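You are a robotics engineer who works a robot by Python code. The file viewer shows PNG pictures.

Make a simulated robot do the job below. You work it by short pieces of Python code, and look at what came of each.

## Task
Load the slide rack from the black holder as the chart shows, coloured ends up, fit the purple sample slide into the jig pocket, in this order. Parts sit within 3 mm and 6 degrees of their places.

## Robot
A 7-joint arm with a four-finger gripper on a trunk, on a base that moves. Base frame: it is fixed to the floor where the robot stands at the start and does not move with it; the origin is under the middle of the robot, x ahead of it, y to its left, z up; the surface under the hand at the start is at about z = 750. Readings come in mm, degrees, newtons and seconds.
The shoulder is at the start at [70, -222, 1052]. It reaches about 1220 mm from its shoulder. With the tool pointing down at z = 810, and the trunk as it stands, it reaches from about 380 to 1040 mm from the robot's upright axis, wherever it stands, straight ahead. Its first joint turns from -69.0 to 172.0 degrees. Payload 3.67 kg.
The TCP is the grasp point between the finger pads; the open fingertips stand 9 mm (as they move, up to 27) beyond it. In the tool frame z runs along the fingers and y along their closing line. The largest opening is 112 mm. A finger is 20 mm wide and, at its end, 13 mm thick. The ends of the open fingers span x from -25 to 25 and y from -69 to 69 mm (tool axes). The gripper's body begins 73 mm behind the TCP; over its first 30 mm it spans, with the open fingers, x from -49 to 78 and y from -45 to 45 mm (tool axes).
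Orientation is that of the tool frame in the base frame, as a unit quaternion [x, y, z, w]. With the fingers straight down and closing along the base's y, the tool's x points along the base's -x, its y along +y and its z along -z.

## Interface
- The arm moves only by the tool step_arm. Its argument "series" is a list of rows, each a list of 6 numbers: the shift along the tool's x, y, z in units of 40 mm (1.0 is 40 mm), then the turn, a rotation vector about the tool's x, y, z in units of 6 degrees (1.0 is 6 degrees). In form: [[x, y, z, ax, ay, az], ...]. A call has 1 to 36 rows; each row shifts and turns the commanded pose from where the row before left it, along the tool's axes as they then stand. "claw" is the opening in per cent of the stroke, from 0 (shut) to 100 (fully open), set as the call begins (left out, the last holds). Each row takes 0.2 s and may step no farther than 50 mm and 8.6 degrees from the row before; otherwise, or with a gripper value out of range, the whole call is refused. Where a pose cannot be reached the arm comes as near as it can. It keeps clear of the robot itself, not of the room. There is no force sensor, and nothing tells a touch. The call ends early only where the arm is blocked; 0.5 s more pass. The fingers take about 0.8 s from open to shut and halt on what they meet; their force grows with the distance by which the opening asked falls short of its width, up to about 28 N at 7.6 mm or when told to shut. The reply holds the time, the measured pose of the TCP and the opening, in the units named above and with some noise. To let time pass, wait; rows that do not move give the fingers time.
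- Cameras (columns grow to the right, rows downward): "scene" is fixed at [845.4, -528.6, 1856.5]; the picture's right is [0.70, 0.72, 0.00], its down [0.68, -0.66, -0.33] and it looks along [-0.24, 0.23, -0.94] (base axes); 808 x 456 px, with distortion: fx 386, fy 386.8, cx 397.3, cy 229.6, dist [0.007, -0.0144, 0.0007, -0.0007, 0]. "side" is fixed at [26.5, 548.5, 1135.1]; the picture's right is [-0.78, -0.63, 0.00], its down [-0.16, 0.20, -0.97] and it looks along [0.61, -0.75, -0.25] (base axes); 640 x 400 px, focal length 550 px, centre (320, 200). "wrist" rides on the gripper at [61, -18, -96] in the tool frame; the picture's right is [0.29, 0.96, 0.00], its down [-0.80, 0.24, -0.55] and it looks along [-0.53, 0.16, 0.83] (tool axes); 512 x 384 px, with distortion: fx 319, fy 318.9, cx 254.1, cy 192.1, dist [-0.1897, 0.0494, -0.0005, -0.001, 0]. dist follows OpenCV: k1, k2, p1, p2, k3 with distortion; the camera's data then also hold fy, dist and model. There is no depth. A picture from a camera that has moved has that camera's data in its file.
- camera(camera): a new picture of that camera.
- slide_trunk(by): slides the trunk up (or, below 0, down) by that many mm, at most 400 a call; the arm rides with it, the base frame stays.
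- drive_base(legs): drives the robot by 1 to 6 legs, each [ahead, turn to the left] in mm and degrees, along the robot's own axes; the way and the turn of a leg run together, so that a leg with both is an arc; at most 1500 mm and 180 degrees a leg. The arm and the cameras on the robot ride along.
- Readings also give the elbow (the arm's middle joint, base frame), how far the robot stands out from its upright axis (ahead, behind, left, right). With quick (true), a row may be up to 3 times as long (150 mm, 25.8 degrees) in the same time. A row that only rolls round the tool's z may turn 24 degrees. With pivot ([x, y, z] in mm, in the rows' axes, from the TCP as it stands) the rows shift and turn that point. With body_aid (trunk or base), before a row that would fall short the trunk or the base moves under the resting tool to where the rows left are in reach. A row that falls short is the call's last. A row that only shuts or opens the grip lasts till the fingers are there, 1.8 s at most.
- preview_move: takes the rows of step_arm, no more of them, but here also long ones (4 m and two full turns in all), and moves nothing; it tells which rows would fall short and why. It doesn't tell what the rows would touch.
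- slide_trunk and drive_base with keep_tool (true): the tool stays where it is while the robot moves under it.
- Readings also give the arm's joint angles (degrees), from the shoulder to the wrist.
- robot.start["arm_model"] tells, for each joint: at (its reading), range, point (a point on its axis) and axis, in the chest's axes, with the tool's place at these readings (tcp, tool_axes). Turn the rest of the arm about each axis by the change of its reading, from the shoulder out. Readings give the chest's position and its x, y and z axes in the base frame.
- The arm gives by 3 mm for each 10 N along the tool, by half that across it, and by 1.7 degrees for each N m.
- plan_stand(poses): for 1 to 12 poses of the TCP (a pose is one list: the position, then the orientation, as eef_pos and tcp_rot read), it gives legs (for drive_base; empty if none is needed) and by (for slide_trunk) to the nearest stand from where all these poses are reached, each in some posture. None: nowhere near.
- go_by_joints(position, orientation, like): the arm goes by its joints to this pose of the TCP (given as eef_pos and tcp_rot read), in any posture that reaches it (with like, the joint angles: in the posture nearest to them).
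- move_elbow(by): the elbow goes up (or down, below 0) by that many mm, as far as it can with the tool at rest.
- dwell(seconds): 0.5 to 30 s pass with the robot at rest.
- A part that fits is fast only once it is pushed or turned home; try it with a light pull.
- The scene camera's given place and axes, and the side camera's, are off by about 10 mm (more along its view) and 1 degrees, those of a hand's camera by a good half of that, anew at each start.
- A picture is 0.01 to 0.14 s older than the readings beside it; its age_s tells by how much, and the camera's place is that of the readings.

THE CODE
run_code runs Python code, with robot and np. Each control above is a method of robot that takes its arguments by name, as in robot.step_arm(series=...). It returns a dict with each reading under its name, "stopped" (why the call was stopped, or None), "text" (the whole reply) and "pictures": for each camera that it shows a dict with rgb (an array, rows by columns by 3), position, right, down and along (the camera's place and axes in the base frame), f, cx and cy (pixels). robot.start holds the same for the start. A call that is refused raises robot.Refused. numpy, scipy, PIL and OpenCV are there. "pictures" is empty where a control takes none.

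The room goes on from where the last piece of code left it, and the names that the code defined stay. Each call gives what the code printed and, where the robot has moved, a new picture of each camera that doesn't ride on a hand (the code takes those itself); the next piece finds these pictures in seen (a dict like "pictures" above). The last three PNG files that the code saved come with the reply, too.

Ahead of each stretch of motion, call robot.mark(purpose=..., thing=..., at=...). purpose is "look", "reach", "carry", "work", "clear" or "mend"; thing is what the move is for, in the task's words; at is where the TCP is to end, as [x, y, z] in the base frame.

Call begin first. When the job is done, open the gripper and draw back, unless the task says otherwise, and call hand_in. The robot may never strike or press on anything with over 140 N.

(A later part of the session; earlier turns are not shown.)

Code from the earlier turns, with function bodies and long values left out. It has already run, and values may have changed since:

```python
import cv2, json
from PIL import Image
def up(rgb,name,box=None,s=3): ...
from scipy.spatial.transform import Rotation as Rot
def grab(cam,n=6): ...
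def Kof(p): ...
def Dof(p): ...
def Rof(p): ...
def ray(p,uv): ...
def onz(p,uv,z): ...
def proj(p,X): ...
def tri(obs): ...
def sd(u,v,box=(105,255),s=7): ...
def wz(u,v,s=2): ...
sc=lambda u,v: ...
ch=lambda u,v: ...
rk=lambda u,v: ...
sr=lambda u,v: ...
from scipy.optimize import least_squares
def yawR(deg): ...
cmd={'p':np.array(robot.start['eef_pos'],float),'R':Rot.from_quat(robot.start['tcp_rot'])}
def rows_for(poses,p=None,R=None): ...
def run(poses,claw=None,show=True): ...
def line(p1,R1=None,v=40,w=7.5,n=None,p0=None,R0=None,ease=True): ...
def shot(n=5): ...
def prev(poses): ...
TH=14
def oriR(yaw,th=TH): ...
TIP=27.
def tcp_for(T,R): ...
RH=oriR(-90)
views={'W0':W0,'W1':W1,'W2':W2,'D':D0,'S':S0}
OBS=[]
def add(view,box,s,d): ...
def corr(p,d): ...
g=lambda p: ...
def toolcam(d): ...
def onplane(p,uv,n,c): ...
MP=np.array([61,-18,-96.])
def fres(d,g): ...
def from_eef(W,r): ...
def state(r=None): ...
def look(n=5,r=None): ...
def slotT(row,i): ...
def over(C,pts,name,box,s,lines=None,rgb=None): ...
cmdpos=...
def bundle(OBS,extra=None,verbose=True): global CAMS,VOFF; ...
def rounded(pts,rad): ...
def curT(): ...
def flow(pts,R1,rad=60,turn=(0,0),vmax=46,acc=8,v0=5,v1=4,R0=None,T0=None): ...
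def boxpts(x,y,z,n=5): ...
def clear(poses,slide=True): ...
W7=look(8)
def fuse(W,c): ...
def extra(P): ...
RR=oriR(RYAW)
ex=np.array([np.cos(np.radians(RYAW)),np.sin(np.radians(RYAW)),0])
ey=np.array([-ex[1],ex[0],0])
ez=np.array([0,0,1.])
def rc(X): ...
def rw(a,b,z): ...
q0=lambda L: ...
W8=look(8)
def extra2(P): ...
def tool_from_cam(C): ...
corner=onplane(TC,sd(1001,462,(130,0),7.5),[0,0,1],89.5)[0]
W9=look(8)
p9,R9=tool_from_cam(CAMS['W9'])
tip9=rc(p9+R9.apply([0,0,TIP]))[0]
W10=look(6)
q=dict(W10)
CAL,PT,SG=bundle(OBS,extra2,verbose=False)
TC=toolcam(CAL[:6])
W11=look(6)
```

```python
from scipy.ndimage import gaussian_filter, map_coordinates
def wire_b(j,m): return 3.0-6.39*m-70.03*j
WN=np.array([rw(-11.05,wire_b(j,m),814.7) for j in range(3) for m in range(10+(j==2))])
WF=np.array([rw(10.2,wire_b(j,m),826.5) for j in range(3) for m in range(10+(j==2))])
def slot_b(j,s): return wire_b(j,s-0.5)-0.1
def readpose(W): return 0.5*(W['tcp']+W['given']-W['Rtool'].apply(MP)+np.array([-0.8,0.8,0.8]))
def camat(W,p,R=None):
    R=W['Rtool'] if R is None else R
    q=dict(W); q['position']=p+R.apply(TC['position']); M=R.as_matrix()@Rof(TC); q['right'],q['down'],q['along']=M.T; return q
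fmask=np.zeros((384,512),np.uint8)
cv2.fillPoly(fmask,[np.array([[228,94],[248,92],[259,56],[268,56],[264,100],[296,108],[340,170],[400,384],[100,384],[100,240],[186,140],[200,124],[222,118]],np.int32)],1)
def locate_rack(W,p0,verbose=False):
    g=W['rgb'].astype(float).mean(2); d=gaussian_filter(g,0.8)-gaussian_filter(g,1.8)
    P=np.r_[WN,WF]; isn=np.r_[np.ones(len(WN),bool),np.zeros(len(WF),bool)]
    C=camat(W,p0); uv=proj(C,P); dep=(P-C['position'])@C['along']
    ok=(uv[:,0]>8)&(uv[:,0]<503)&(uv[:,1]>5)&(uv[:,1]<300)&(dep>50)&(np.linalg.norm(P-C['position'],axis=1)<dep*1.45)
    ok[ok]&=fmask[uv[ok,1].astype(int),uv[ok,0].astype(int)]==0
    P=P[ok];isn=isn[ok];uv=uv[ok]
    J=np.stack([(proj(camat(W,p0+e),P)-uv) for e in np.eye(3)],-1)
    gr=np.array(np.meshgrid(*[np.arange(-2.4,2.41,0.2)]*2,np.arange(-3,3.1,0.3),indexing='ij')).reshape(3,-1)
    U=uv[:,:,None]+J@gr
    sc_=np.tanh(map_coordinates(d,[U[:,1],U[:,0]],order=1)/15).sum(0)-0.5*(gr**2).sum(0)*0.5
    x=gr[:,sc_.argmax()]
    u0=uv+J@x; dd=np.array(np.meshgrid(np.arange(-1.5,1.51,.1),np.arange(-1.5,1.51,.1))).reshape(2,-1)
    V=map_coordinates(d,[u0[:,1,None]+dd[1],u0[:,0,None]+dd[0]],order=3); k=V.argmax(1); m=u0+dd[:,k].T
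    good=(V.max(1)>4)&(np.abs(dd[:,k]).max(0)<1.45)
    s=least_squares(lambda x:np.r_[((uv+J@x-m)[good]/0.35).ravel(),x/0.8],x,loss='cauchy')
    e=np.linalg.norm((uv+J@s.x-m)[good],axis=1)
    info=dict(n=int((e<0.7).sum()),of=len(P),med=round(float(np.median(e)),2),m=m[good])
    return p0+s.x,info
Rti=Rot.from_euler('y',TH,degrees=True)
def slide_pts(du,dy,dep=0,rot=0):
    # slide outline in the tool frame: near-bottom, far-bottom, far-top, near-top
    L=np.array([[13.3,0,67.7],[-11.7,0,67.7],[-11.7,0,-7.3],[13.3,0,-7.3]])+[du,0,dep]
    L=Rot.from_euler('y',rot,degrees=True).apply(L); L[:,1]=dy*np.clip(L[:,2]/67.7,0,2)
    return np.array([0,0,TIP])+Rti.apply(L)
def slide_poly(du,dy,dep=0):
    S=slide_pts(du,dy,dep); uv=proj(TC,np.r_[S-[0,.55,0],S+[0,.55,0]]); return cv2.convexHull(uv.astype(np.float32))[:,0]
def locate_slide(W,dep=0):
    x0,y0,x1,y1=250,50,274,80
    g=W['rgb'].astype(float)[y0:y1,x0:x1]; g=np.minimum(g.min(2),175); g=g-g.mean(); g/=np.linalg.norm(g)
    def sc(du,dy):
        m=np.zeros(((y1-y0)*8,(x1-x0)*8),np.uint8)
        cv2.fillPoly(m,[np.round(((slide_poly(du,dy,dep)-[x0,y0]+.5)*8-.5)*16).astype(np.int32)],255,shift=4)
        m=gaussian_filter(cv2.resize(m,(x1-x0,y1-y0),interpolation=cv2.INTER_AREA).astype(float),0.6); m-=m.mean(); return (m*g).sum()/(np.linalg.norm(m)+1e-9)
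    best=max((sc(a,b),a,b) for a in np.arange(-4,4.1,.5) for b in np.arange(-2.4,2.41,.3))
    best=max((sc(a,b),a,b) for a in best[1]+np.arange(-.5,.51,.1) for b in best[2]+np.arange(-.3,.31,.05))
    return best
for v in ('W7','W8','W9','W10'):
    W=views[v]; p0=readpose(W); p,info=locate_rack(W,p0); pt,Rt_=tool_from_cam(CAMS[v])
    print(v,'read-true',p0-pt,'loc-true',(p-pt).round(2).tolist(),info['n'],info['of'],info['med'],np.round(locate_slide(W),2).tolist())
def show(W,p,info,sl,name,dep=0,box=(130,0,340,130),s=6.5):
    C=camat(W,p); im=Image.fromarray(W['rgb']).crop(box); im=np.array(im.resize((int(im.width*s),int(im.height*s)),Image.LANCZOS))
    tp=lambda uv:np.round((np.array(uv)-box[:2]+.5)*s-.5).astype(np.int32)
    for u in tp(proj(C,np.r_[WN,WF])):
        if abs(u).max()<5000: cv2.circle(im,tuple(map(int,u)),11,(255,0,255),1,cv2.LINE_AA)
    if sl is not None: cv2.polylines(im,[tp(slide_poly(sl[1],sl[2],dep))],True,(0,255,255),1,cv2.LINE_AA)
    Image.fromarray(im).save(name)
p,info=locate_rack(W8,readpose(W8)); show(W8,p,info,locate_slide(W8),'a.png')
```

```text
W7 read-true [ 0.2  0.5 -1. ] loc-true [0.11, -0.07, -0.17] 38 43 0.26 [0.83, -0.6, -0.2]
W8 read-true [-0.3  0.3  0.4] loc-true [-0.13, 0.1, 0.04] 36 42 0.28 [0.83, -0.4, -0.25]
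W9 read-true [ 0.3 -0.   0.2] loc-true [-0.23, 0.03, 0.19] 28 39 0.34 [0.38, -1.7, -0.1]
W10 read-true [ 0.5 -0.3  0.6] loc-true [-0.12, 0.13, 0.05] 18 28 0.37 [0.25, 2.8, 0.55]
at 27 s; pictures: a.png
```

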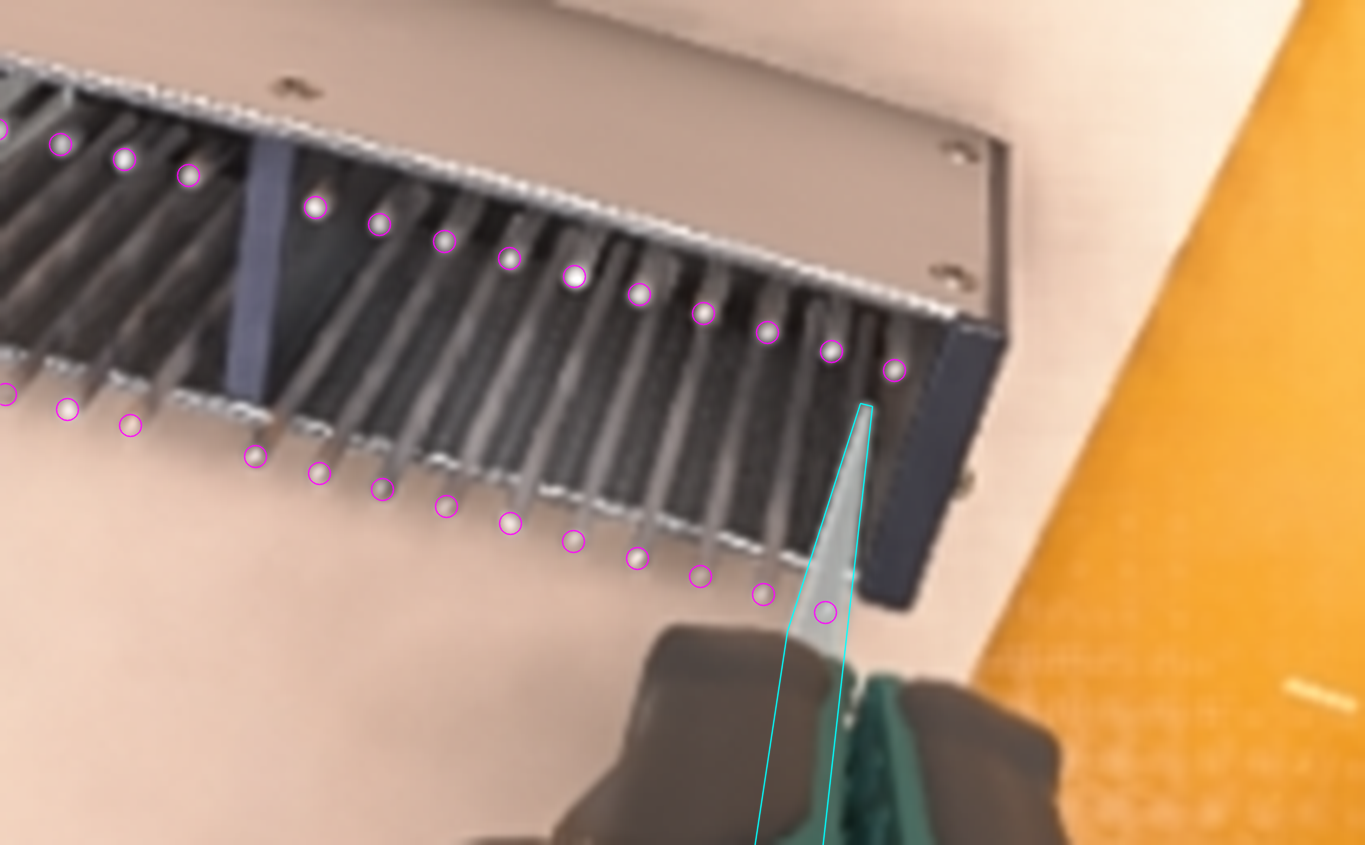

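```python
ks=[k for k in PT if k[0] in 'LR' and k[1].isdigit()]
A=np.array([[1,int(k[1]),k[0]=='L',k[2]=='a'] for k in ks],float); Y=np.array([PT[k] for k in ks])
G=np.linalg.lstsq(A,Y,rcond=None)[0]; print(G.round(2).tolist())
def topc(row,i): return np.array([1,i,row=='L',0.5])@G
def slotT(row,i): return np.r_[topc(row,i)[:2]+[-2.7,-0.4],820.3]
OFF={'H':np.zeros(3),'K':np.array([0.2,0,0.8])}   # true minus commanded, at holder and rack
def route_back(T):
    T0=curT(); up_=T0+[0,0,75]
    if T[0]<600: mid=[[520,-300,915],[505,-20,915]]; rad=[45,110,70,45]
    else: mid=[[745,-260,915],[745,60,915]]; rad=[45,110,70,45]
    return [up_]+mid+[np.r_[T[:2],900],T],rad
def to_pick(row,i,colour,go=True):
    T=slotT(row,i); Th=np.r_[T[:2]+[0.5,0],840]-OFF['H']
    pts,rad=route_back(Th)
    ps=flow(pts,RH,rad=rad,turn=(50,70),v0=8,v1=5)
    c=clear(ps,False); txt=robot.preview_move(series=rows_for(ps))['text']; print(len(ps),'rows, clearance',round(c),txt)
    if not go or c<20 or 'every row is in reach' not in txt: return None
    robot.mark(purpose='reach',thing=colour+' slide in the black holder',at=tcp_for(T,RH).round(1).tolist())
    run(ps,claw=None)
    W=look(3); e=readpose(W)-cmd['p']; print('hover: read-cmd',e.round(1),'gap',W['gap']); return W
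for row,i in (('R',0),('R',2),('L',0),('R',7),('R',5)): print(row,i,end=' '); to_pick(row,i,'x',go=False)
_run=run
def to_pick(row,i,colour,go=True,claw=None):
    T=slotT(row,i); Th=np.r_[T[:2]+[0.5,0],840]-OFF['H']
    pts,rad=route_back(Th)
    ps=flow(pts,RH,rad=rad,turn=(50,70),v0=8,v1=5)
    c=clear(ps,False); txt=robot.preview_move(series=rows_for(ps))['text']; print(len(ps),'rows, clearance',round(c),txt)
    if not go or c<20 or 'every row is in reach' not in txt: return None
    robot.mark(purpose='reach',thing=colour+' slide in the black holder',at=tcp_for(T,RH).round(1).tolist())
    run(ps,claw=claw)
    W=look(3); e=readpose(W)-cmd['p']; print('hover: read-cmd',e.round(1),'gap',W['gap']); return W
Wh=to_pick('R',4,'red',claw=10)
if Wh:
    over(camat(Wh,readpose(Wh)),np.array([topc(r_,i)+[0,s_*12.5,0] for r_ in 'LR' for i in range(9) for s_ in (-1,1)]),'a.png',(0,0,512,220),2.8)
    up(grab('side',4)['rgb'],'b.png',(372,178,456,242),12)
```

```text
[[512.73, 83.56, 827.52], [25.88, 0.15, 0.0], [-0.1, 45.68, -0.16], [0.01, 24.83, 0.14]]
R 0 21 rows, clearance 28 every row is in reach
R 2 21 rows, clearance 27 every row is in reach
L 0 22 rows, clearance 28 every row is in reach
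R 7 21 rows, clearance 10 every row is in reach
R 5 22 rows, clearance 9 every row is in reach
22 rows, clearance 10 every row is in reach
at 27 s; pictures: scene, side
```

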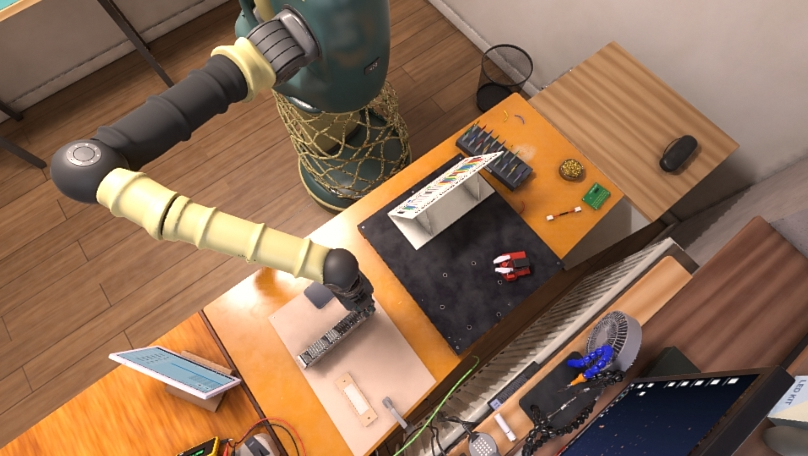

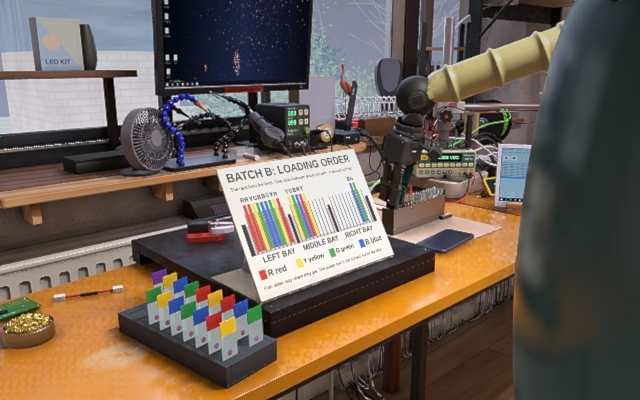

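```python
RH=oriR(-89.8)
def route_back(T):
    T0=curT(); up_=T0+[0,0,80]
    if T[0]<600: mid=[[515,-300,925],[500,-20,925]]; rad=[50,110,70,45]
    else: mid=[[755,-280,955],[755,55,950]]; rad=[50,130,90,45]
    return [up_]+mid+[np.r_[T[:2],905],T],rad
for row,i in (('R',0),('R',3),('L',0),('L',3),('R',7),('R',5),('L',4)): print(row,i,end=' '); to_pick(row,i,'x',go=False)
Wh=to_pick('R',4,'red',claw=10)
HP=np.array([topc(r_,i)+[0,s_*12.5,0] for r_ in 'LR' for i in range(9) for s_ in (-1,1)])
if Wh:
    over(camat(Wh,readpose(Wh)),HP,'a.png',(0,0,512,220),2.8)
    up(grab('side',4)['rgb'],'b.png',(372,178,456,242),12)
```

```text
R 0 21 rows, clearance 36 every row is in reach
R 3 22 rows, clearance 37 every row is in reach
L 0 22 rows, clearance 36 every row is in reach
L 3 23 rows, clearance 37 every row is in reach
R 7 22 rows, clearance 39 every row is in reach
R 5 22 rows, clearance 33 every row is in reach
L 4 23 rows, clearance 35 every row is in reach
22 rows, clearance 24 every row is in reach
t 31.8 pos [615.4, 104.1, 866.0] err [ 1.4  1.4 -0.2] rot [-0.21, -0.04, 0.13] gap 10.8 stop None j [138.2, -6.8, 40.5, 105.5, -41.3, -54.9, 156.7]
hover: read-cmd [ 0.5  0.5 -0.2] gap 10.8
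at 32 s; pictures: scene, side, a.png, b.png
```

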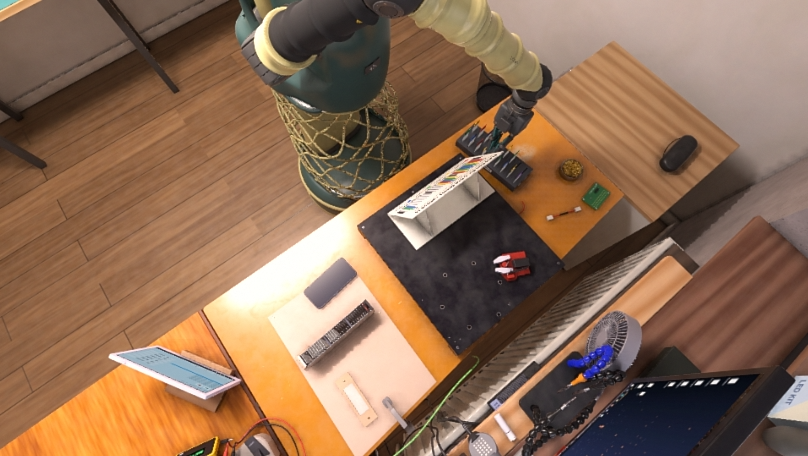

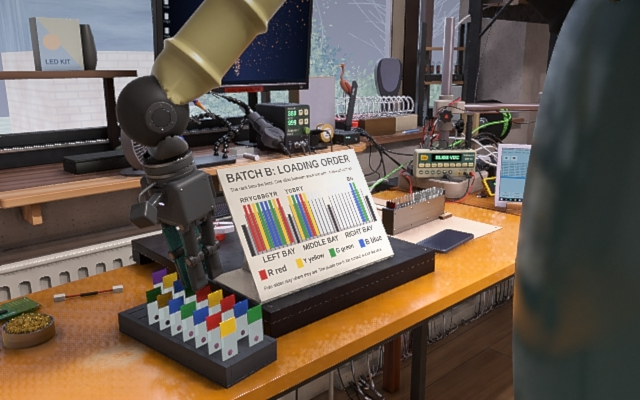

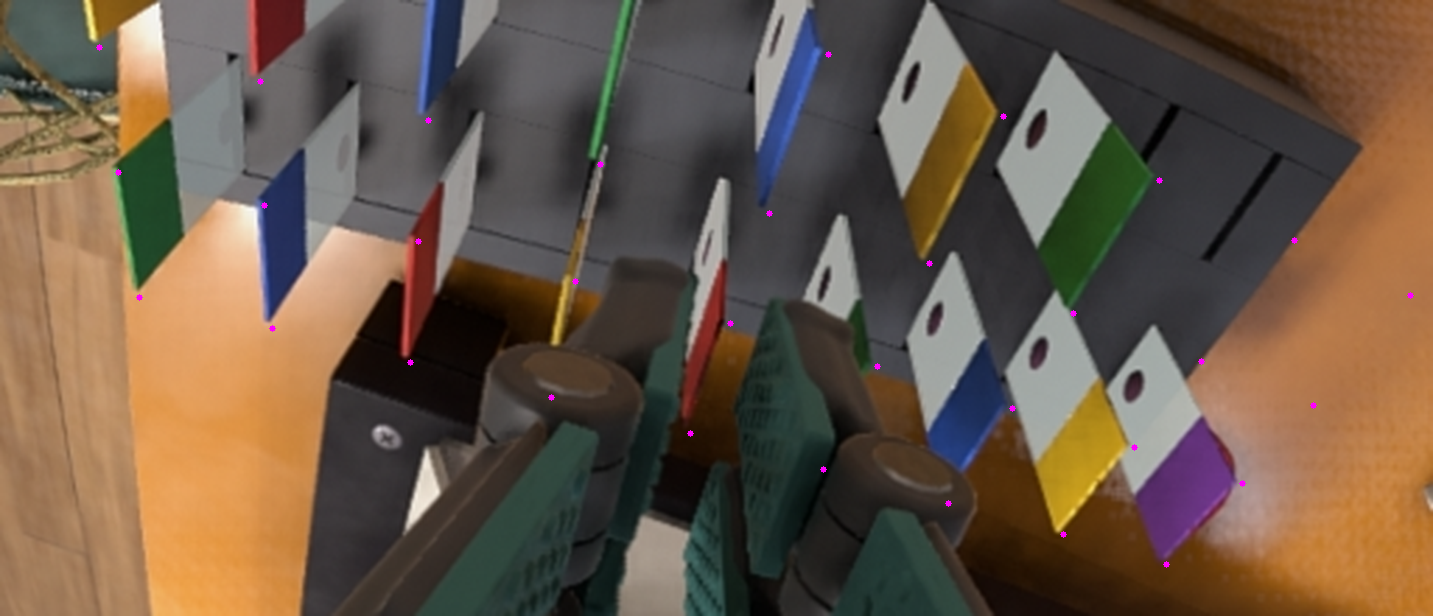

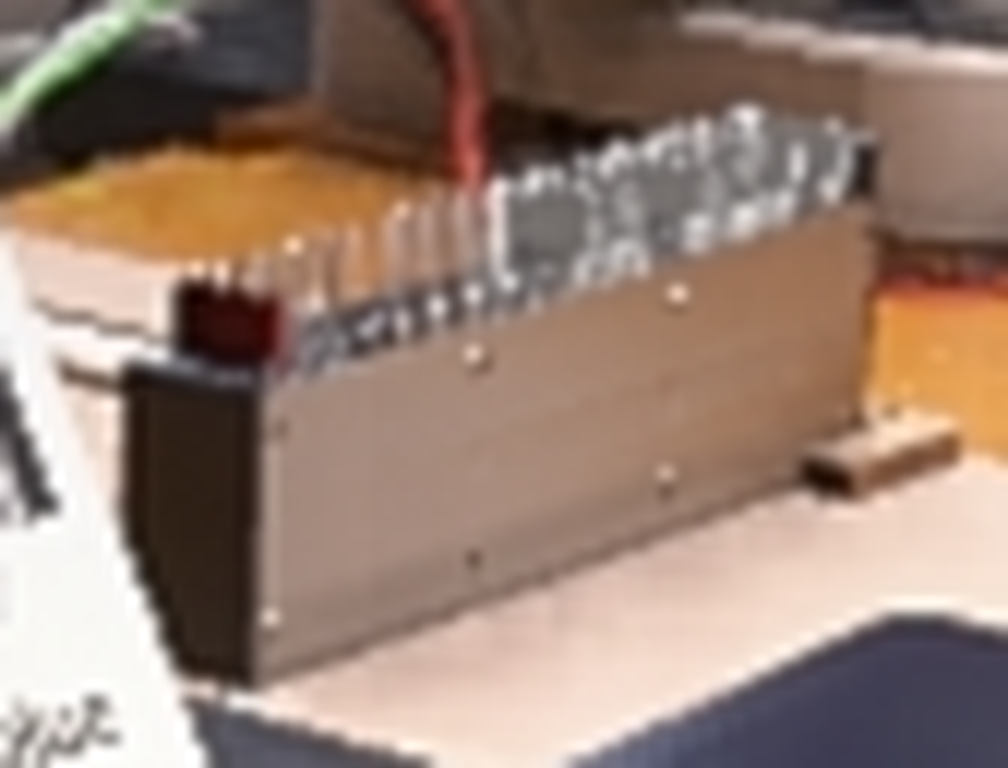

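```python
COL={'L':list('YRBGBYGR')+[None],'R':list('GBRYRGBYP')}
left={(r_,i) for r_ in 'LR' for i in range(9) if COL[r_][i]}-{('L',7)}
hmask=np.zeros((384,512),np.uint8)
cv2.fillPoly(hmask,[np.array([[214,88],[252,92],[252,112],[266,116],[272,102],[310,112],[322,150],[354,165],[400,290],[512,300],[512,384],[0,384],[0,270],[90,235],[166,150],[170,122],[200,116]],np.int32)],1)
def holder_polys():
    out=[]
    for r_ in 'LR':
        for i in range(9):
            c=topc(r_,i)
            if (r_,i) in left: out.append(np.array([c+[sx*.55-dz*0.051,sy*12.5,-dz] for sx in(-1,1) for sy in(-1,1) for dz in(0,20)]))
            else: out.append(np.array([[c[0]-3.0+sx*1.15,c[1]+sy*13.3,778.2] for sx in(-1,1) for sy in(-1,1)]))
    return out
def locate_holder(W,p0):
    C=camat(W,p0); im=gaussian_filter(W['rgb'].astype(float),(0.7,0.7,0))
    gy,gx=np.gradient(im,axis=(0,1)); Ps=[];Ns=[]
    for B in holder_polys():
        d=B-C['position']
        if (d@C['along']/np.linalg.norm(d,axis=1)).min()<0.66: continue
        uv=proj(C,B); h=cv2.convexHull(uv.astype(np.float32),returnPoints=False)[:,0]
        for a,b in zip(h,np.roll(h,-1)):
            L=np.linalg.norm(uv[a]-uv[b])
            if L<2.5 or (len(B)==8 and max(B[a,2],B[b,2])<815): continue
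            t=np.linspace(0.15,0.85,int(L/3)+1) if L>5 else np.array([.5]); e=(uv[b]-uv[a])/L
            Ps+=list(B[a]+(B[b]-B[a])*t[:,None]); Ns+=[[-e[1],e[0]]]*len(t)
    P=np.array(Ps);N=np.array(Ns);uv=proj(C,P)
    ok=(uv[:,0]>6)&(uv[:,0]<505)&(uv[:,1]>5)&(uv[:,1]<300); ok[ok]&=hmask[uv[ok,1].astype(int),uv[ok,0].astype(int)]==0
    P,N,uv=P[ok],N[ok],uv[ok]
    J=np.einsum('ni,nij->nj',N,np.stack([(proj(camat(W,p0+e),P)-uv) for e in np.eye(3)],-1))
    s_=np.arange(-12,12.01,0.1); U=uv[:,:,None]+N[:,:,None]*s_
    prof=np.sqrt(sum((map_coordinates(gx[...,c],[U[:,1],U[:,0]],order=1,mode='nearest')*N[:,:1]+map_coordinates(gy[...,c],[U[:,1],U[:,0]],order=1,mode='nearest')*N[:,1:])**2 for c in range(3)))
    prof=prof/(prof.max(1,keepdims=True)+8)
    x=np.zeros(3)
    for rng,st in ((2.7,0.3),(0.4,0.08)):
        gr=x[:,None]+np.array(np.meshgrid(*[np.arange(-rng,rng+1e-6,st)]*3,indexing='ij')).reshape(3,-1)
        k=np.clip(np.round((J@gr+12)/0.1).astype(int),0,len(s_)-1)
        sc_=np.take_along_axis(prof,k,1).sum(0)-0.6*(gr**2).sum(0); x=gr[:,sc_.argmax()]
    return p0+x,(len(P),round(float(sc_.max()/len(P)),2))
left.add(('L',7))
for v in ('W3','W4'):
    W=views[v]; p,inf=locate_holder(W,readpose(W)); print(v,(p-tool_from_cam(CAMS[v])[0]).round(2).tolist(),inf)
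left.discard(('L',7))
p,inf=locate_holder(Wh,readpose(Wh)); print('loc-cmd',p-cmd['p'],'loc-eef',p-Wh['tcp'],'loc-read',p-readpose(Wh),inf)
over(camat(Wh,p),HP,'a.png',(0,0,512,220),2.8)
```

```text
W3 [0.14, -0.24, -0.56] (267, 0.64)
W4 [0.07, -0.5, -0.67] (210, 0.61)
loc-cmd [1.8 0.3 0. ] loc-eef [ 0.7 -1.2  0.2] loc-read [ 1.3 -0.2  0.2] (444, 0.59)
at 32 s; pictures: a.png
```

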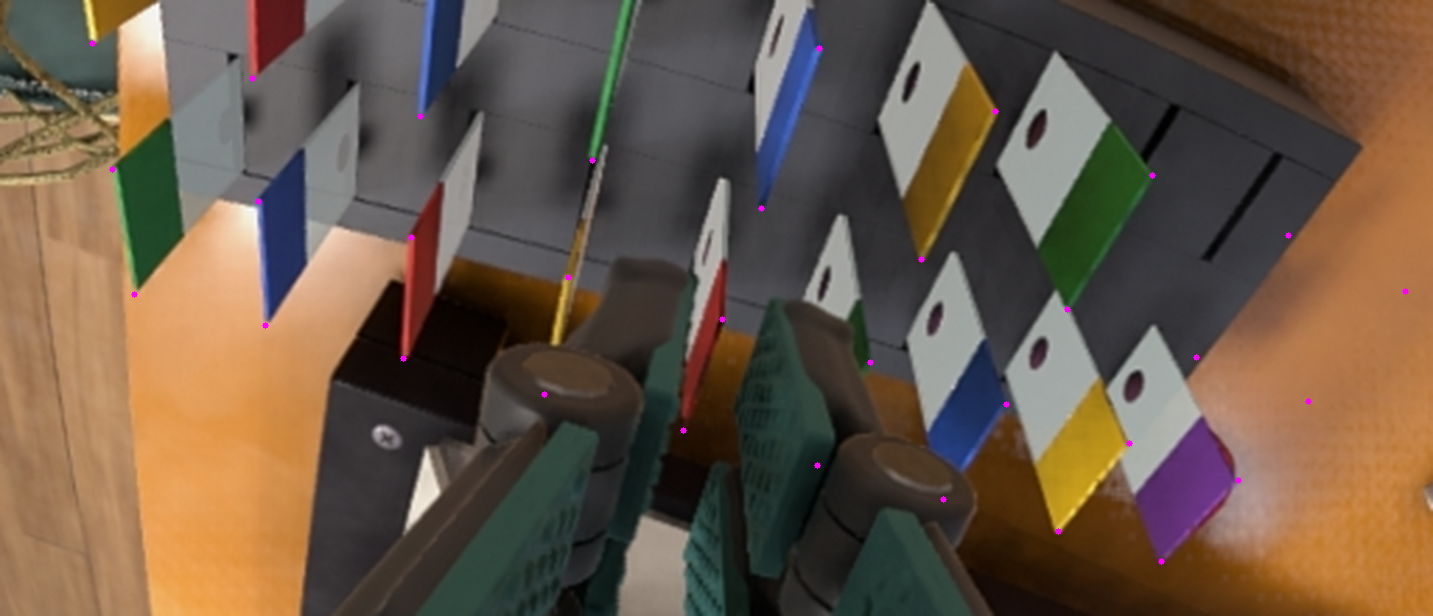

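```python
HB=np.array([-0.1,0.3,0.5])
def where_holder(W):
    p,inf=locate_holder(W,0.6*readpose(W)+0.4*cmd['p']); return p+HB,inf
def grip(row,i,W):
    global held
    T=slotT(row,i); goal=tcp_for(T,RH)
    p,inf=where_holder(W); e=p-cmd['p']
    if inf[1]<0.4 or np.abs(p-readpose(W)).max()>2.5: print('holder fit doubtful',inf,p-readpose(W)); return False
    a=goal-0.7*e
    ps=line(a,RH,v=9); 
    ps[0]=(np.r_[a[:2]*0.7+cmd['p'][:2]*0.3,ps[0][0][2]],RH)
    for k in range(1,len(ps)): ps[k]=(np.r_[a[:2],ps[k][0][2]],RH)
    run(ps,show=False)
    W=look(3); p,inf=where_holder(W); d=goal-p; print('at slide: off by',(-d).round(1),inf)
    if np.abs(d).max()>3.0: return False
    d=d*(np.abs(d)>[0.5,0.7,0.7])
    r=run([(cmd['p']+d,RH)]*(2 if d.any() else 1),claw=0,show=False)
    left.discard((row,i))
    W=look(3); p,inf=where_holder(W); d=p-goal; print('gripped: off by',d.round(1),inf,'gap',W['gap'])
    held=dict(dep=float(d[2]+0.2),du=float(-d[1]),W=W)
    return 0.4<W['gap']<2.5
def hoverT(j,s): return rw(-0.55,slot_b(j,s),826.5+67.7+5.0)
BAY=['left','middle','right']
def carry(j,s,colour):
    T0=curT(); Th=hoverT(j,s)-OFF['K']
    if T0[0]<600: mid=[[495,-20,945],[510,-300,955]]; rad=[40,70,110,45]
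    else: mid=[[760,55,955],[755,-280,965]]; rad=[40,90,130,45]
    ps=flow([T0+[0,0,125]]+mid+[Th+[0,0,60],Th],RR,rad=rad,turn=(85,70),v0=5,v1=4)
    c=clear(ps); txt=robot.preview_move(series=rows_for(ps))['text']; print(len(ps),'rows, clearance',round(c),txt)
    if c<18 or 'every row is in reach' not in txt: return None
    robot.mark(purpose='carry',thing=f'{colour} slide to the rack, {BAY[j]} bay slot {s}',at=tcp_for(rw(-0.55,slot_b(j,s),831),RR).round(1).tolist())
    run(ps)
    return check(j,s)
def check(j,s,sl=None,name='a.png'):
    W=look(8); p,info=locate_rack(W,readpose(W)); sl=sl or locate_slide(W,held['dep'])
    S=rc(p+W['Rtool'].apply(slide_pts(sl[1],sl[2],held['dep'])))
    err=np.array([S[:2,0].mean()+0.9,S[:2,1].mean()-slot_b(j,s)]); tip=rc(p+W['Rtool'].apply([0,0,TIP]))[0]
    print('rack fit',info['n'],'/',info['of'],info['med'],'loc-read',(p-readpose(W)).round(1),'loc-cmd',(p-cmd['p']).round(1),'| slide',np.round(sl,2).tolist(),'exp du',round(held['du']-0.5,1),'dep',round(held['dep'],1),'gap',W['gap'])
    print('  bottom off slot (across, along)',err.round(2).tolist(),'bottom z',S[:2,2].round(1),'tips',tip.round(1))
    show(W,p,info,sl,name,held['dep'],box=(130,0,400,130),s=5.2)
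    return dict(W=W,p=p,err=err,tip=tip,sl=sl,j=j,s=s,info=info)
if grip('R',4,Wh): H=carry(0,2,'red')
```

```text
at slide: off by [ 0.   0.2 -0.2] (500, 0.61)
gripped: off by [ 0.2  0.  -0.3] (524, 0.6) gap 1.3
24 rows, clearance 30 every row is in reach
t 41.3 pos [669.2, -499.7, 924.5] err [ 1.1 -0.  -0.1] rot [-0.19, -0.24, -0.05] gap 1.3 stop None j [155.2, 68.2, 22.0, 112.7, -82.0, -67.1, 36.5]
rack fit 35 / 43 0.25 loc-read [-0.5  0.5 -0.5] loc-cmd [ 0.3 -0.2  0.1] | slide [0.67, 4.4, 0.25] exp du -0.5 dep -0.1 gap 1.3
  bottom off slot (across, along) [-4.49, -0.22] bottom z [830.8 830.9] tips [ -0.4  -6.9 898.5]
at 42 s; pictures: scene, side, a.png
```

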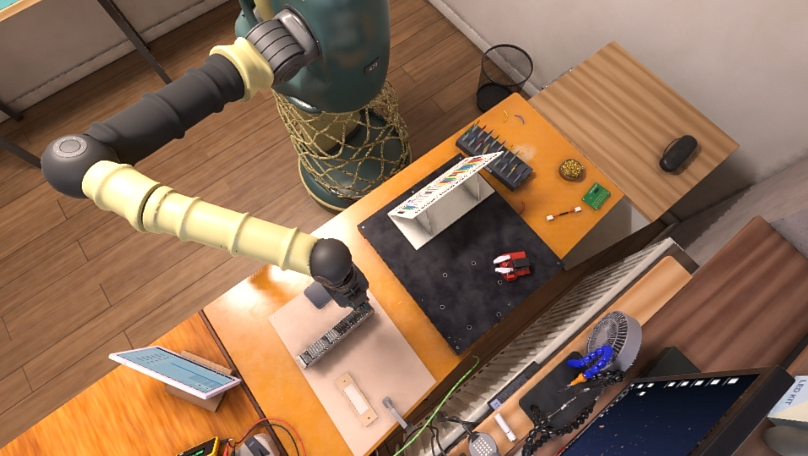

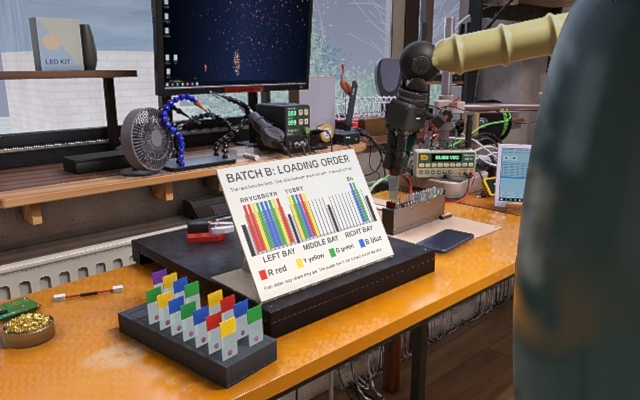

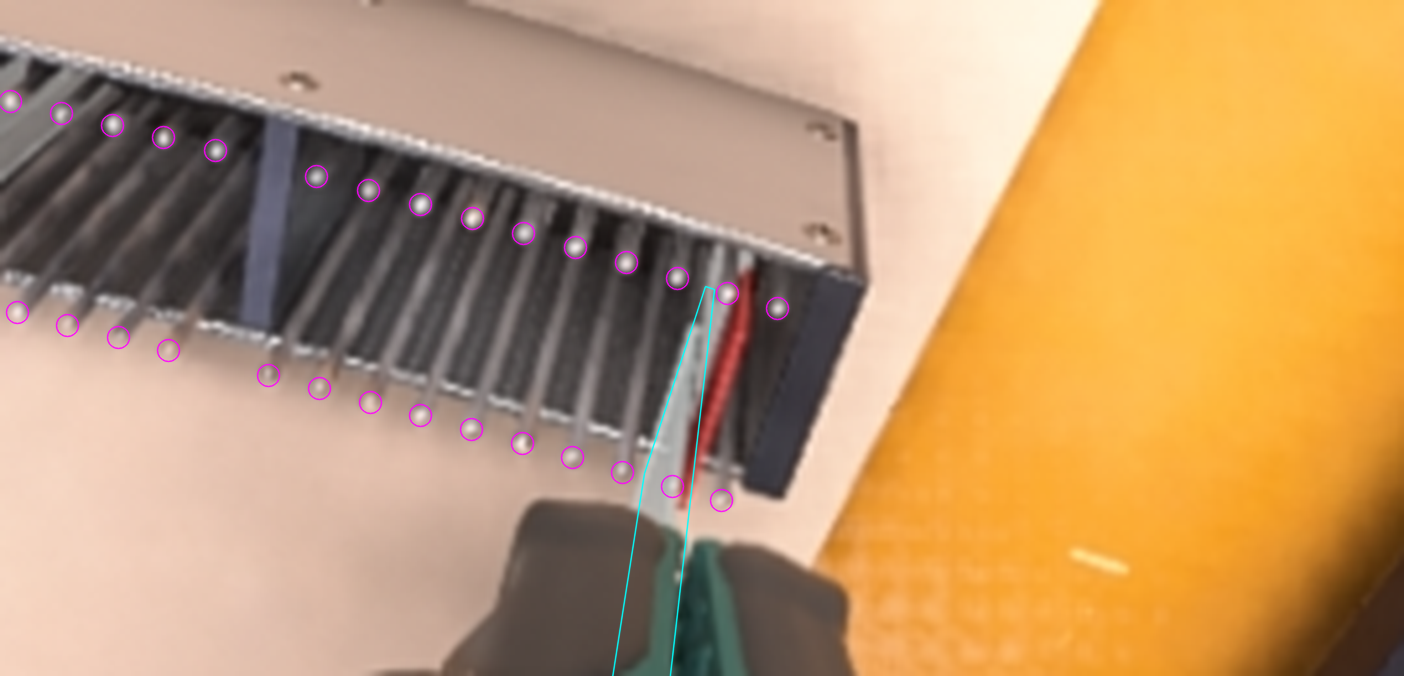

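```python
a=np.concatenate([H['W']['rgb'][40:110,240:285],W8['rgb'][40:110,240:285]],1)
up(a,'a.png',s=16)
```

```text
at 42 s; pictures: a.png
```

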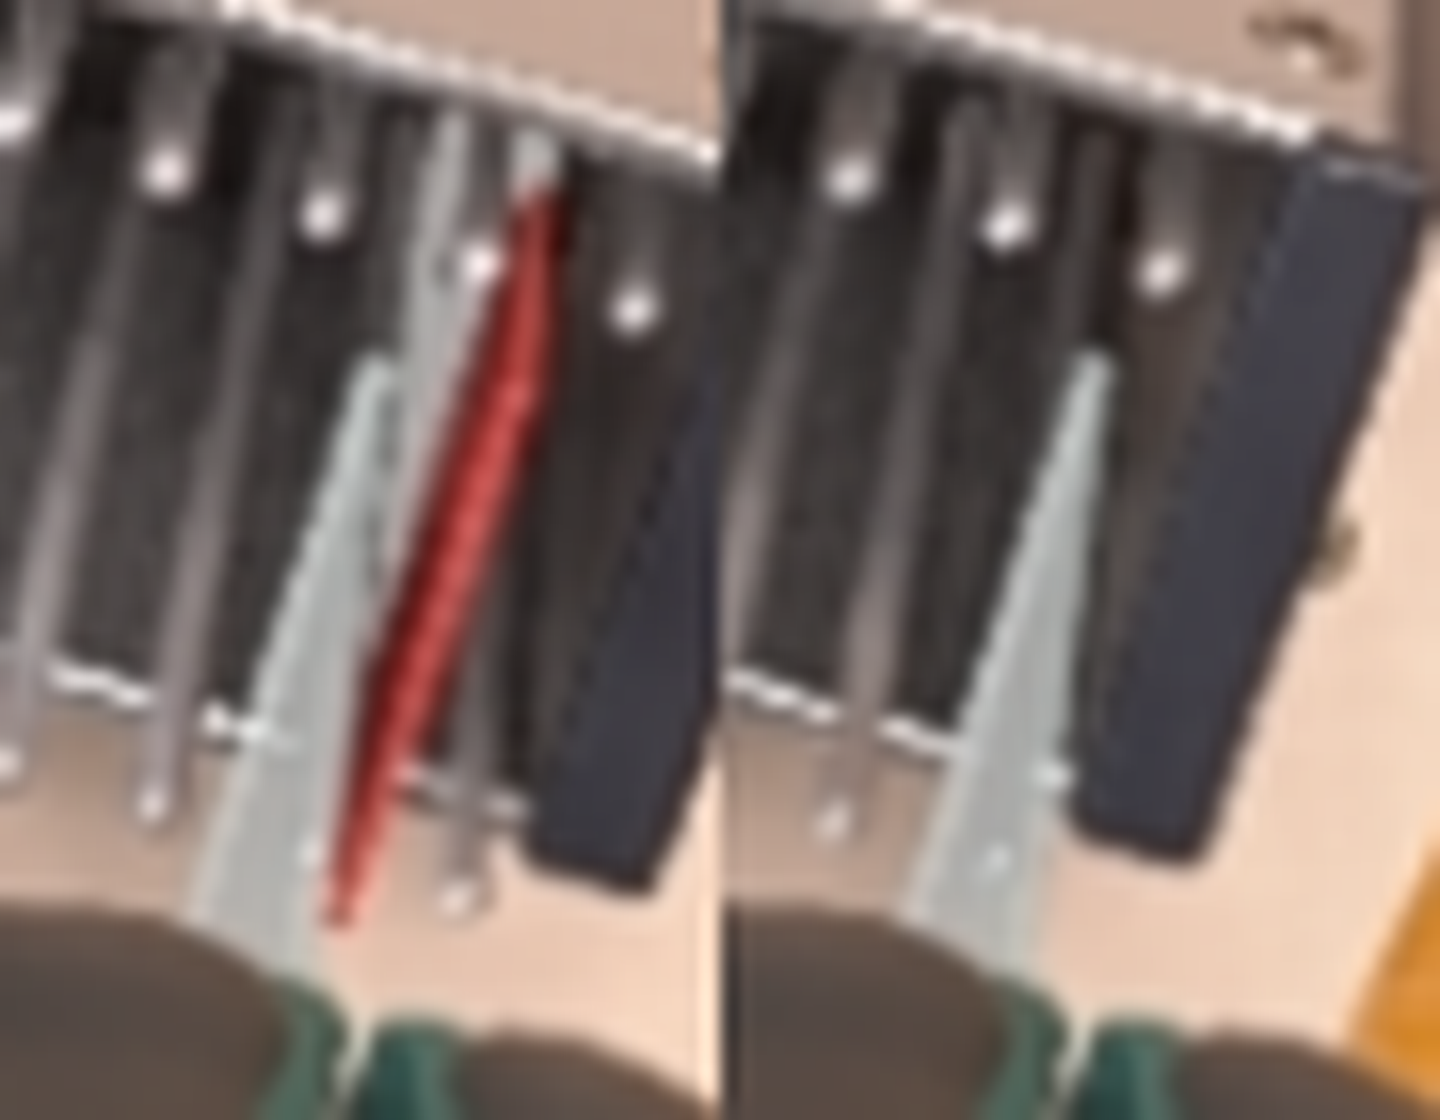

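```python
def locate_slide(W,dep=0,du0=-0.5):
    g=gaussian_filter(W['rgb'].astype(float)[...,1],0.5)
    I=lambda uv:map_coordinates(g,[uv[:,1],uv[:,0]],order=1)
    def sc(du,dy):
        S=slide_pts(du,dy,dep); A=proj(TC,S[:2]-[0,.55,0]); t=proj(TC,S[0])[0]
        e=A[1]-A[0]; L=np.linalg.norm(e); e/=L; n=np.array([e[1],-e[0]]); n*=np.sign(n[0])
        P=A[0]+e*np.linspace(1,19,19)[:,None]
        edge=np.tanh((I(P+0.8*n)-I(P-0.8*n))/90).mean()
        ax=np.array([-0.2,0.98]); tip=np.tanh((I(np.array([t+0.9*ax]))-I(np.array([t-0.9*ax])))/90)[0]
        return edge+0.6*tip-0.01*(du-du0)**2
    best=max((sc(a,b),a,b) for a in np.arange(-4,4.1,.4) for b in np.arange(-2,2.01,.25))
    return max((sc(a,b),a,b) for a in best[1]+np.arange(-.4,.41,.1) for b in best[2]+np.arange(-.25,.26,.05))
for W in (W7,W8,H['W']): print(np.round(locate_slide(W),2).tolist())
for z in (825,827,829): print(z,rc(onz(camat(H['W'],H['p']),[sd(525,385,(240,40),16),sd(338,928,(240,40),16)],z)).round(1).tolist())
def evalH(H):
    W,p=H['W'],H['p']; sl=locate_slide(W,held['dep'],held['du']-0.5)
    S=rc(p+W['Rtool'].apply(slide_pts(sl[1],sl[2],held['dep'])))
    H['err']=np.array([S[:2,0].mean()+0.9,S[:2,1].mean()-slot_b(H['j'],H['s'])]);H['sl']=sl; print(H['err'].round(2).tolist())
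evalH(H)
ZREL=831.5
def descend(H,dz,v=10):
    e=H['err']; e=e*(np.abs(e)>0.15); a=cmd['p']-e[0]*ex-e[1]*ey-dz*ez
    ps=line(a,RR,v=v)
    if np.abs(e).max()>0.9: ps=[(np.r_[a[:2],cmd['p'][2]-1],RR)]+ps
    ps=[(np.r_[a[:2],q[2]],R) for q,R in ps]
    return run(ps,show=False)
if np.abs(H['err']).max()<1.5:
    descend(H,H['tip'][2]-878,v=8)
    H2=check(0,2,H['sl'])
```

```text
[1.2, -0.4, -0.15]
[1.19, -0.4, -0.15]
[1.18, -0.4, -0.05]
825 [[-11.2, -1.1, 825.0], [13.9, -1.1, 825.0]]
827 [[-12.1, -1.3, 827.0], [12.7, -1.3, 827.0]]
829 [[-13.0, -1.6, 829.0], [11.6, -1.6, 829.0]]
[0.21, -0.52]
rack fit 26 / 40 0.38 loc-read [-0.6  0.7 -0.6] loc-cmd [0.3 0.6 0.6] | slide [1.18, -0.3, -0.05] exp du -0.5 dep -0.1 gap 1.3
  bottom off slot (across, along) [0.06, 0.75] bottom z [811.  811.1] tips [ -0.6  -5.6 878.6]
at 44 s; pictures: scene, side, a.png
```

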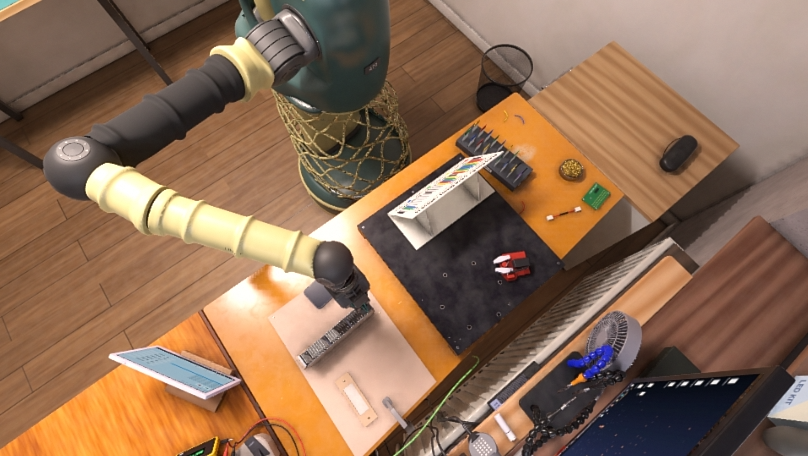

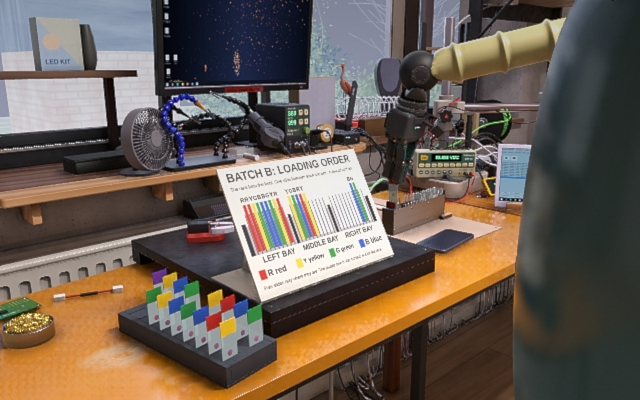

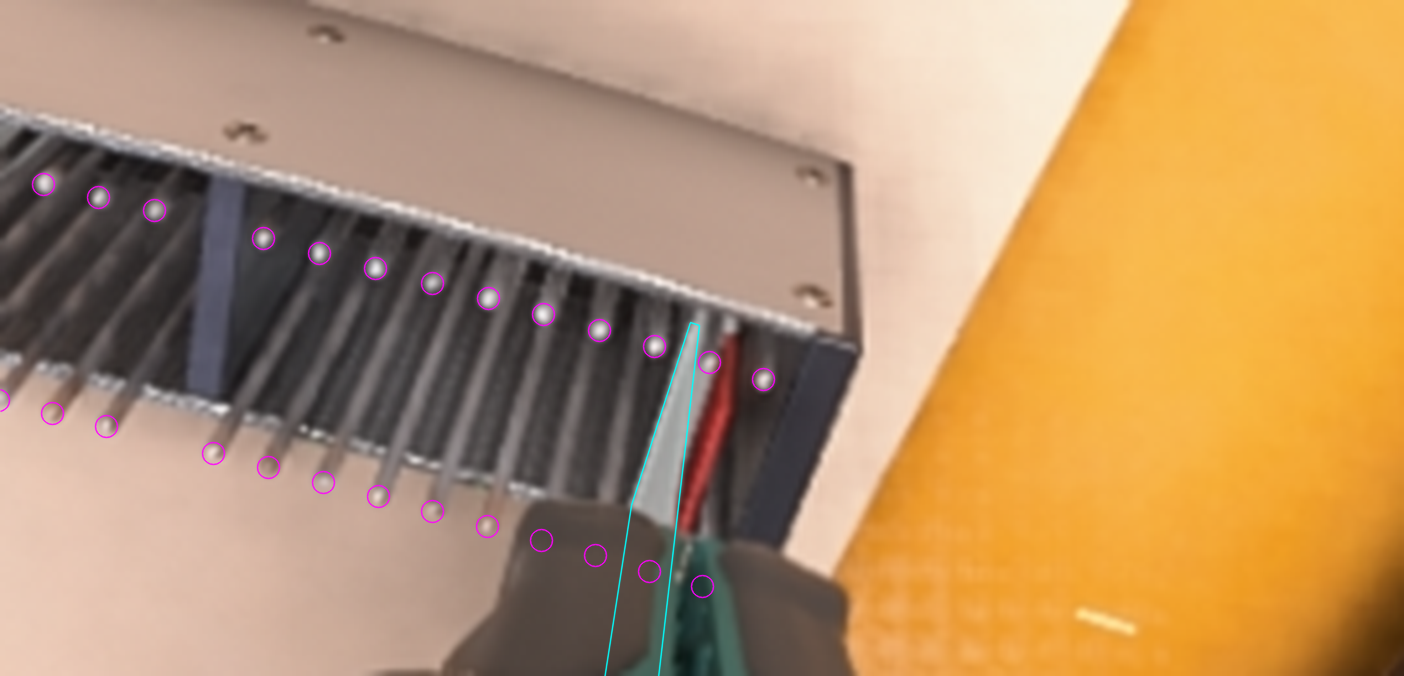

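```python
def finish(H2,colour,zrel=None):
    H2=dict(H2); H2['err']=np.array([H2['err'][0]*0.5,0]); j,s=H2['j'],H2['s']
    r=descend(H2,H2['tip'][2]-(zrel or ZREL)+0.4,v=14)
    W=look(4); p,info=locate_rack(W,readpose(W)); tip=rc(p+W['Rtool'].apply([0,0,TIP]))[0]
    print('down: tips',tip.round(1),'slot',round(slot_b(j,s),1),'fit',info['n'],'/',info['of'],'loc-cmd',(p-cmd['p']).round(1),'gap',W['gap'],r['stopped'])
    if r['stopped'] or abs(tip[2]-(zrel or ZREL))>2.5 or abs(tip[1]-slot_b(j,s))>2.3: 
        show(W,p,info,None,'c.png',box=(100,0,400,200),s=4.5); return False
    robot.mark(purpose='clear',thing=f'{colour} slide in {BAY[j]} bay slot {s}',at=cmd['p'].round(1).tolist())
    run([(cmd['p'].copy(),RR)],claw=10,show=False)
    W=look(3); up(W['rgb'],'c.png',(150,40,360,190),4); print('released, gap',W['gap']); return True
NAME={'R':'red','Y':'yellow','G':'green','B':'blue'}
def fetch(row,i,j,s):
    global H
    H=None; col=NAME[COL[row][i]]
    Wh=to_pick(row,i,col)
    if Wh and grip(row,i,Wh):
        up(held['W']['rgb'],'b.png',(0,0,512,200),2); H=carry(j,s,col)
if finish(H2,'red'): fetch('L',5,0,3)
```

```text
down: tips [ -1.4  -5.4 831.2] slot -6.7 fit 19 / 29 loc-cmd [-0.4  0.9  0.7] gap 1.3 None
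released, gap 10.7
23 rows, clearance 39 every row is in reach
t 51.6 pos [641.0, 148.6, 865.5] err [ 1.2  0.1 -0.7] rot [-0.21, -0.2, 0.15] gap 10.7 stop None j [134.3, -9.0, 42.9, 98.1, -41.9, -59.3, 157.1]
hover: read-cmd [ 1.7  0.2 -0.8] gap 10.7
at slide: off by [ 0.3  0.6 -0.1] (262, 0.67)
gripped: off by [ 0.3  0.5 -0.2] (278, 0.65) gap 1.2
24 rows, clearance 43 every row is in reach
t 60.0 pos [668.5, -505.1, 924.9] err [0.9 0.9 0.3] rot [-0.2, -0.13, 0.07] gap 1.2 stop None j [153.9, 69.8, 24.3, 112.4, -82.9, -68.9, 36.0]
rack fit 35 / 45 0.29 loc-read [-0.6  0.3  0.7] loc-cmd [0.8 1.5 0.8] | slide [1.14, -1.9, -0.15] exp du -1.0 dep -0.0 gap 1.2
  bottom off slot (across, along) [2.14, 1.03] bottom z [831.5 831.5] tips [  0.  -11.7 899.2]
at 60 s; pictures: scene, side, c.png, b.png, a.png
```

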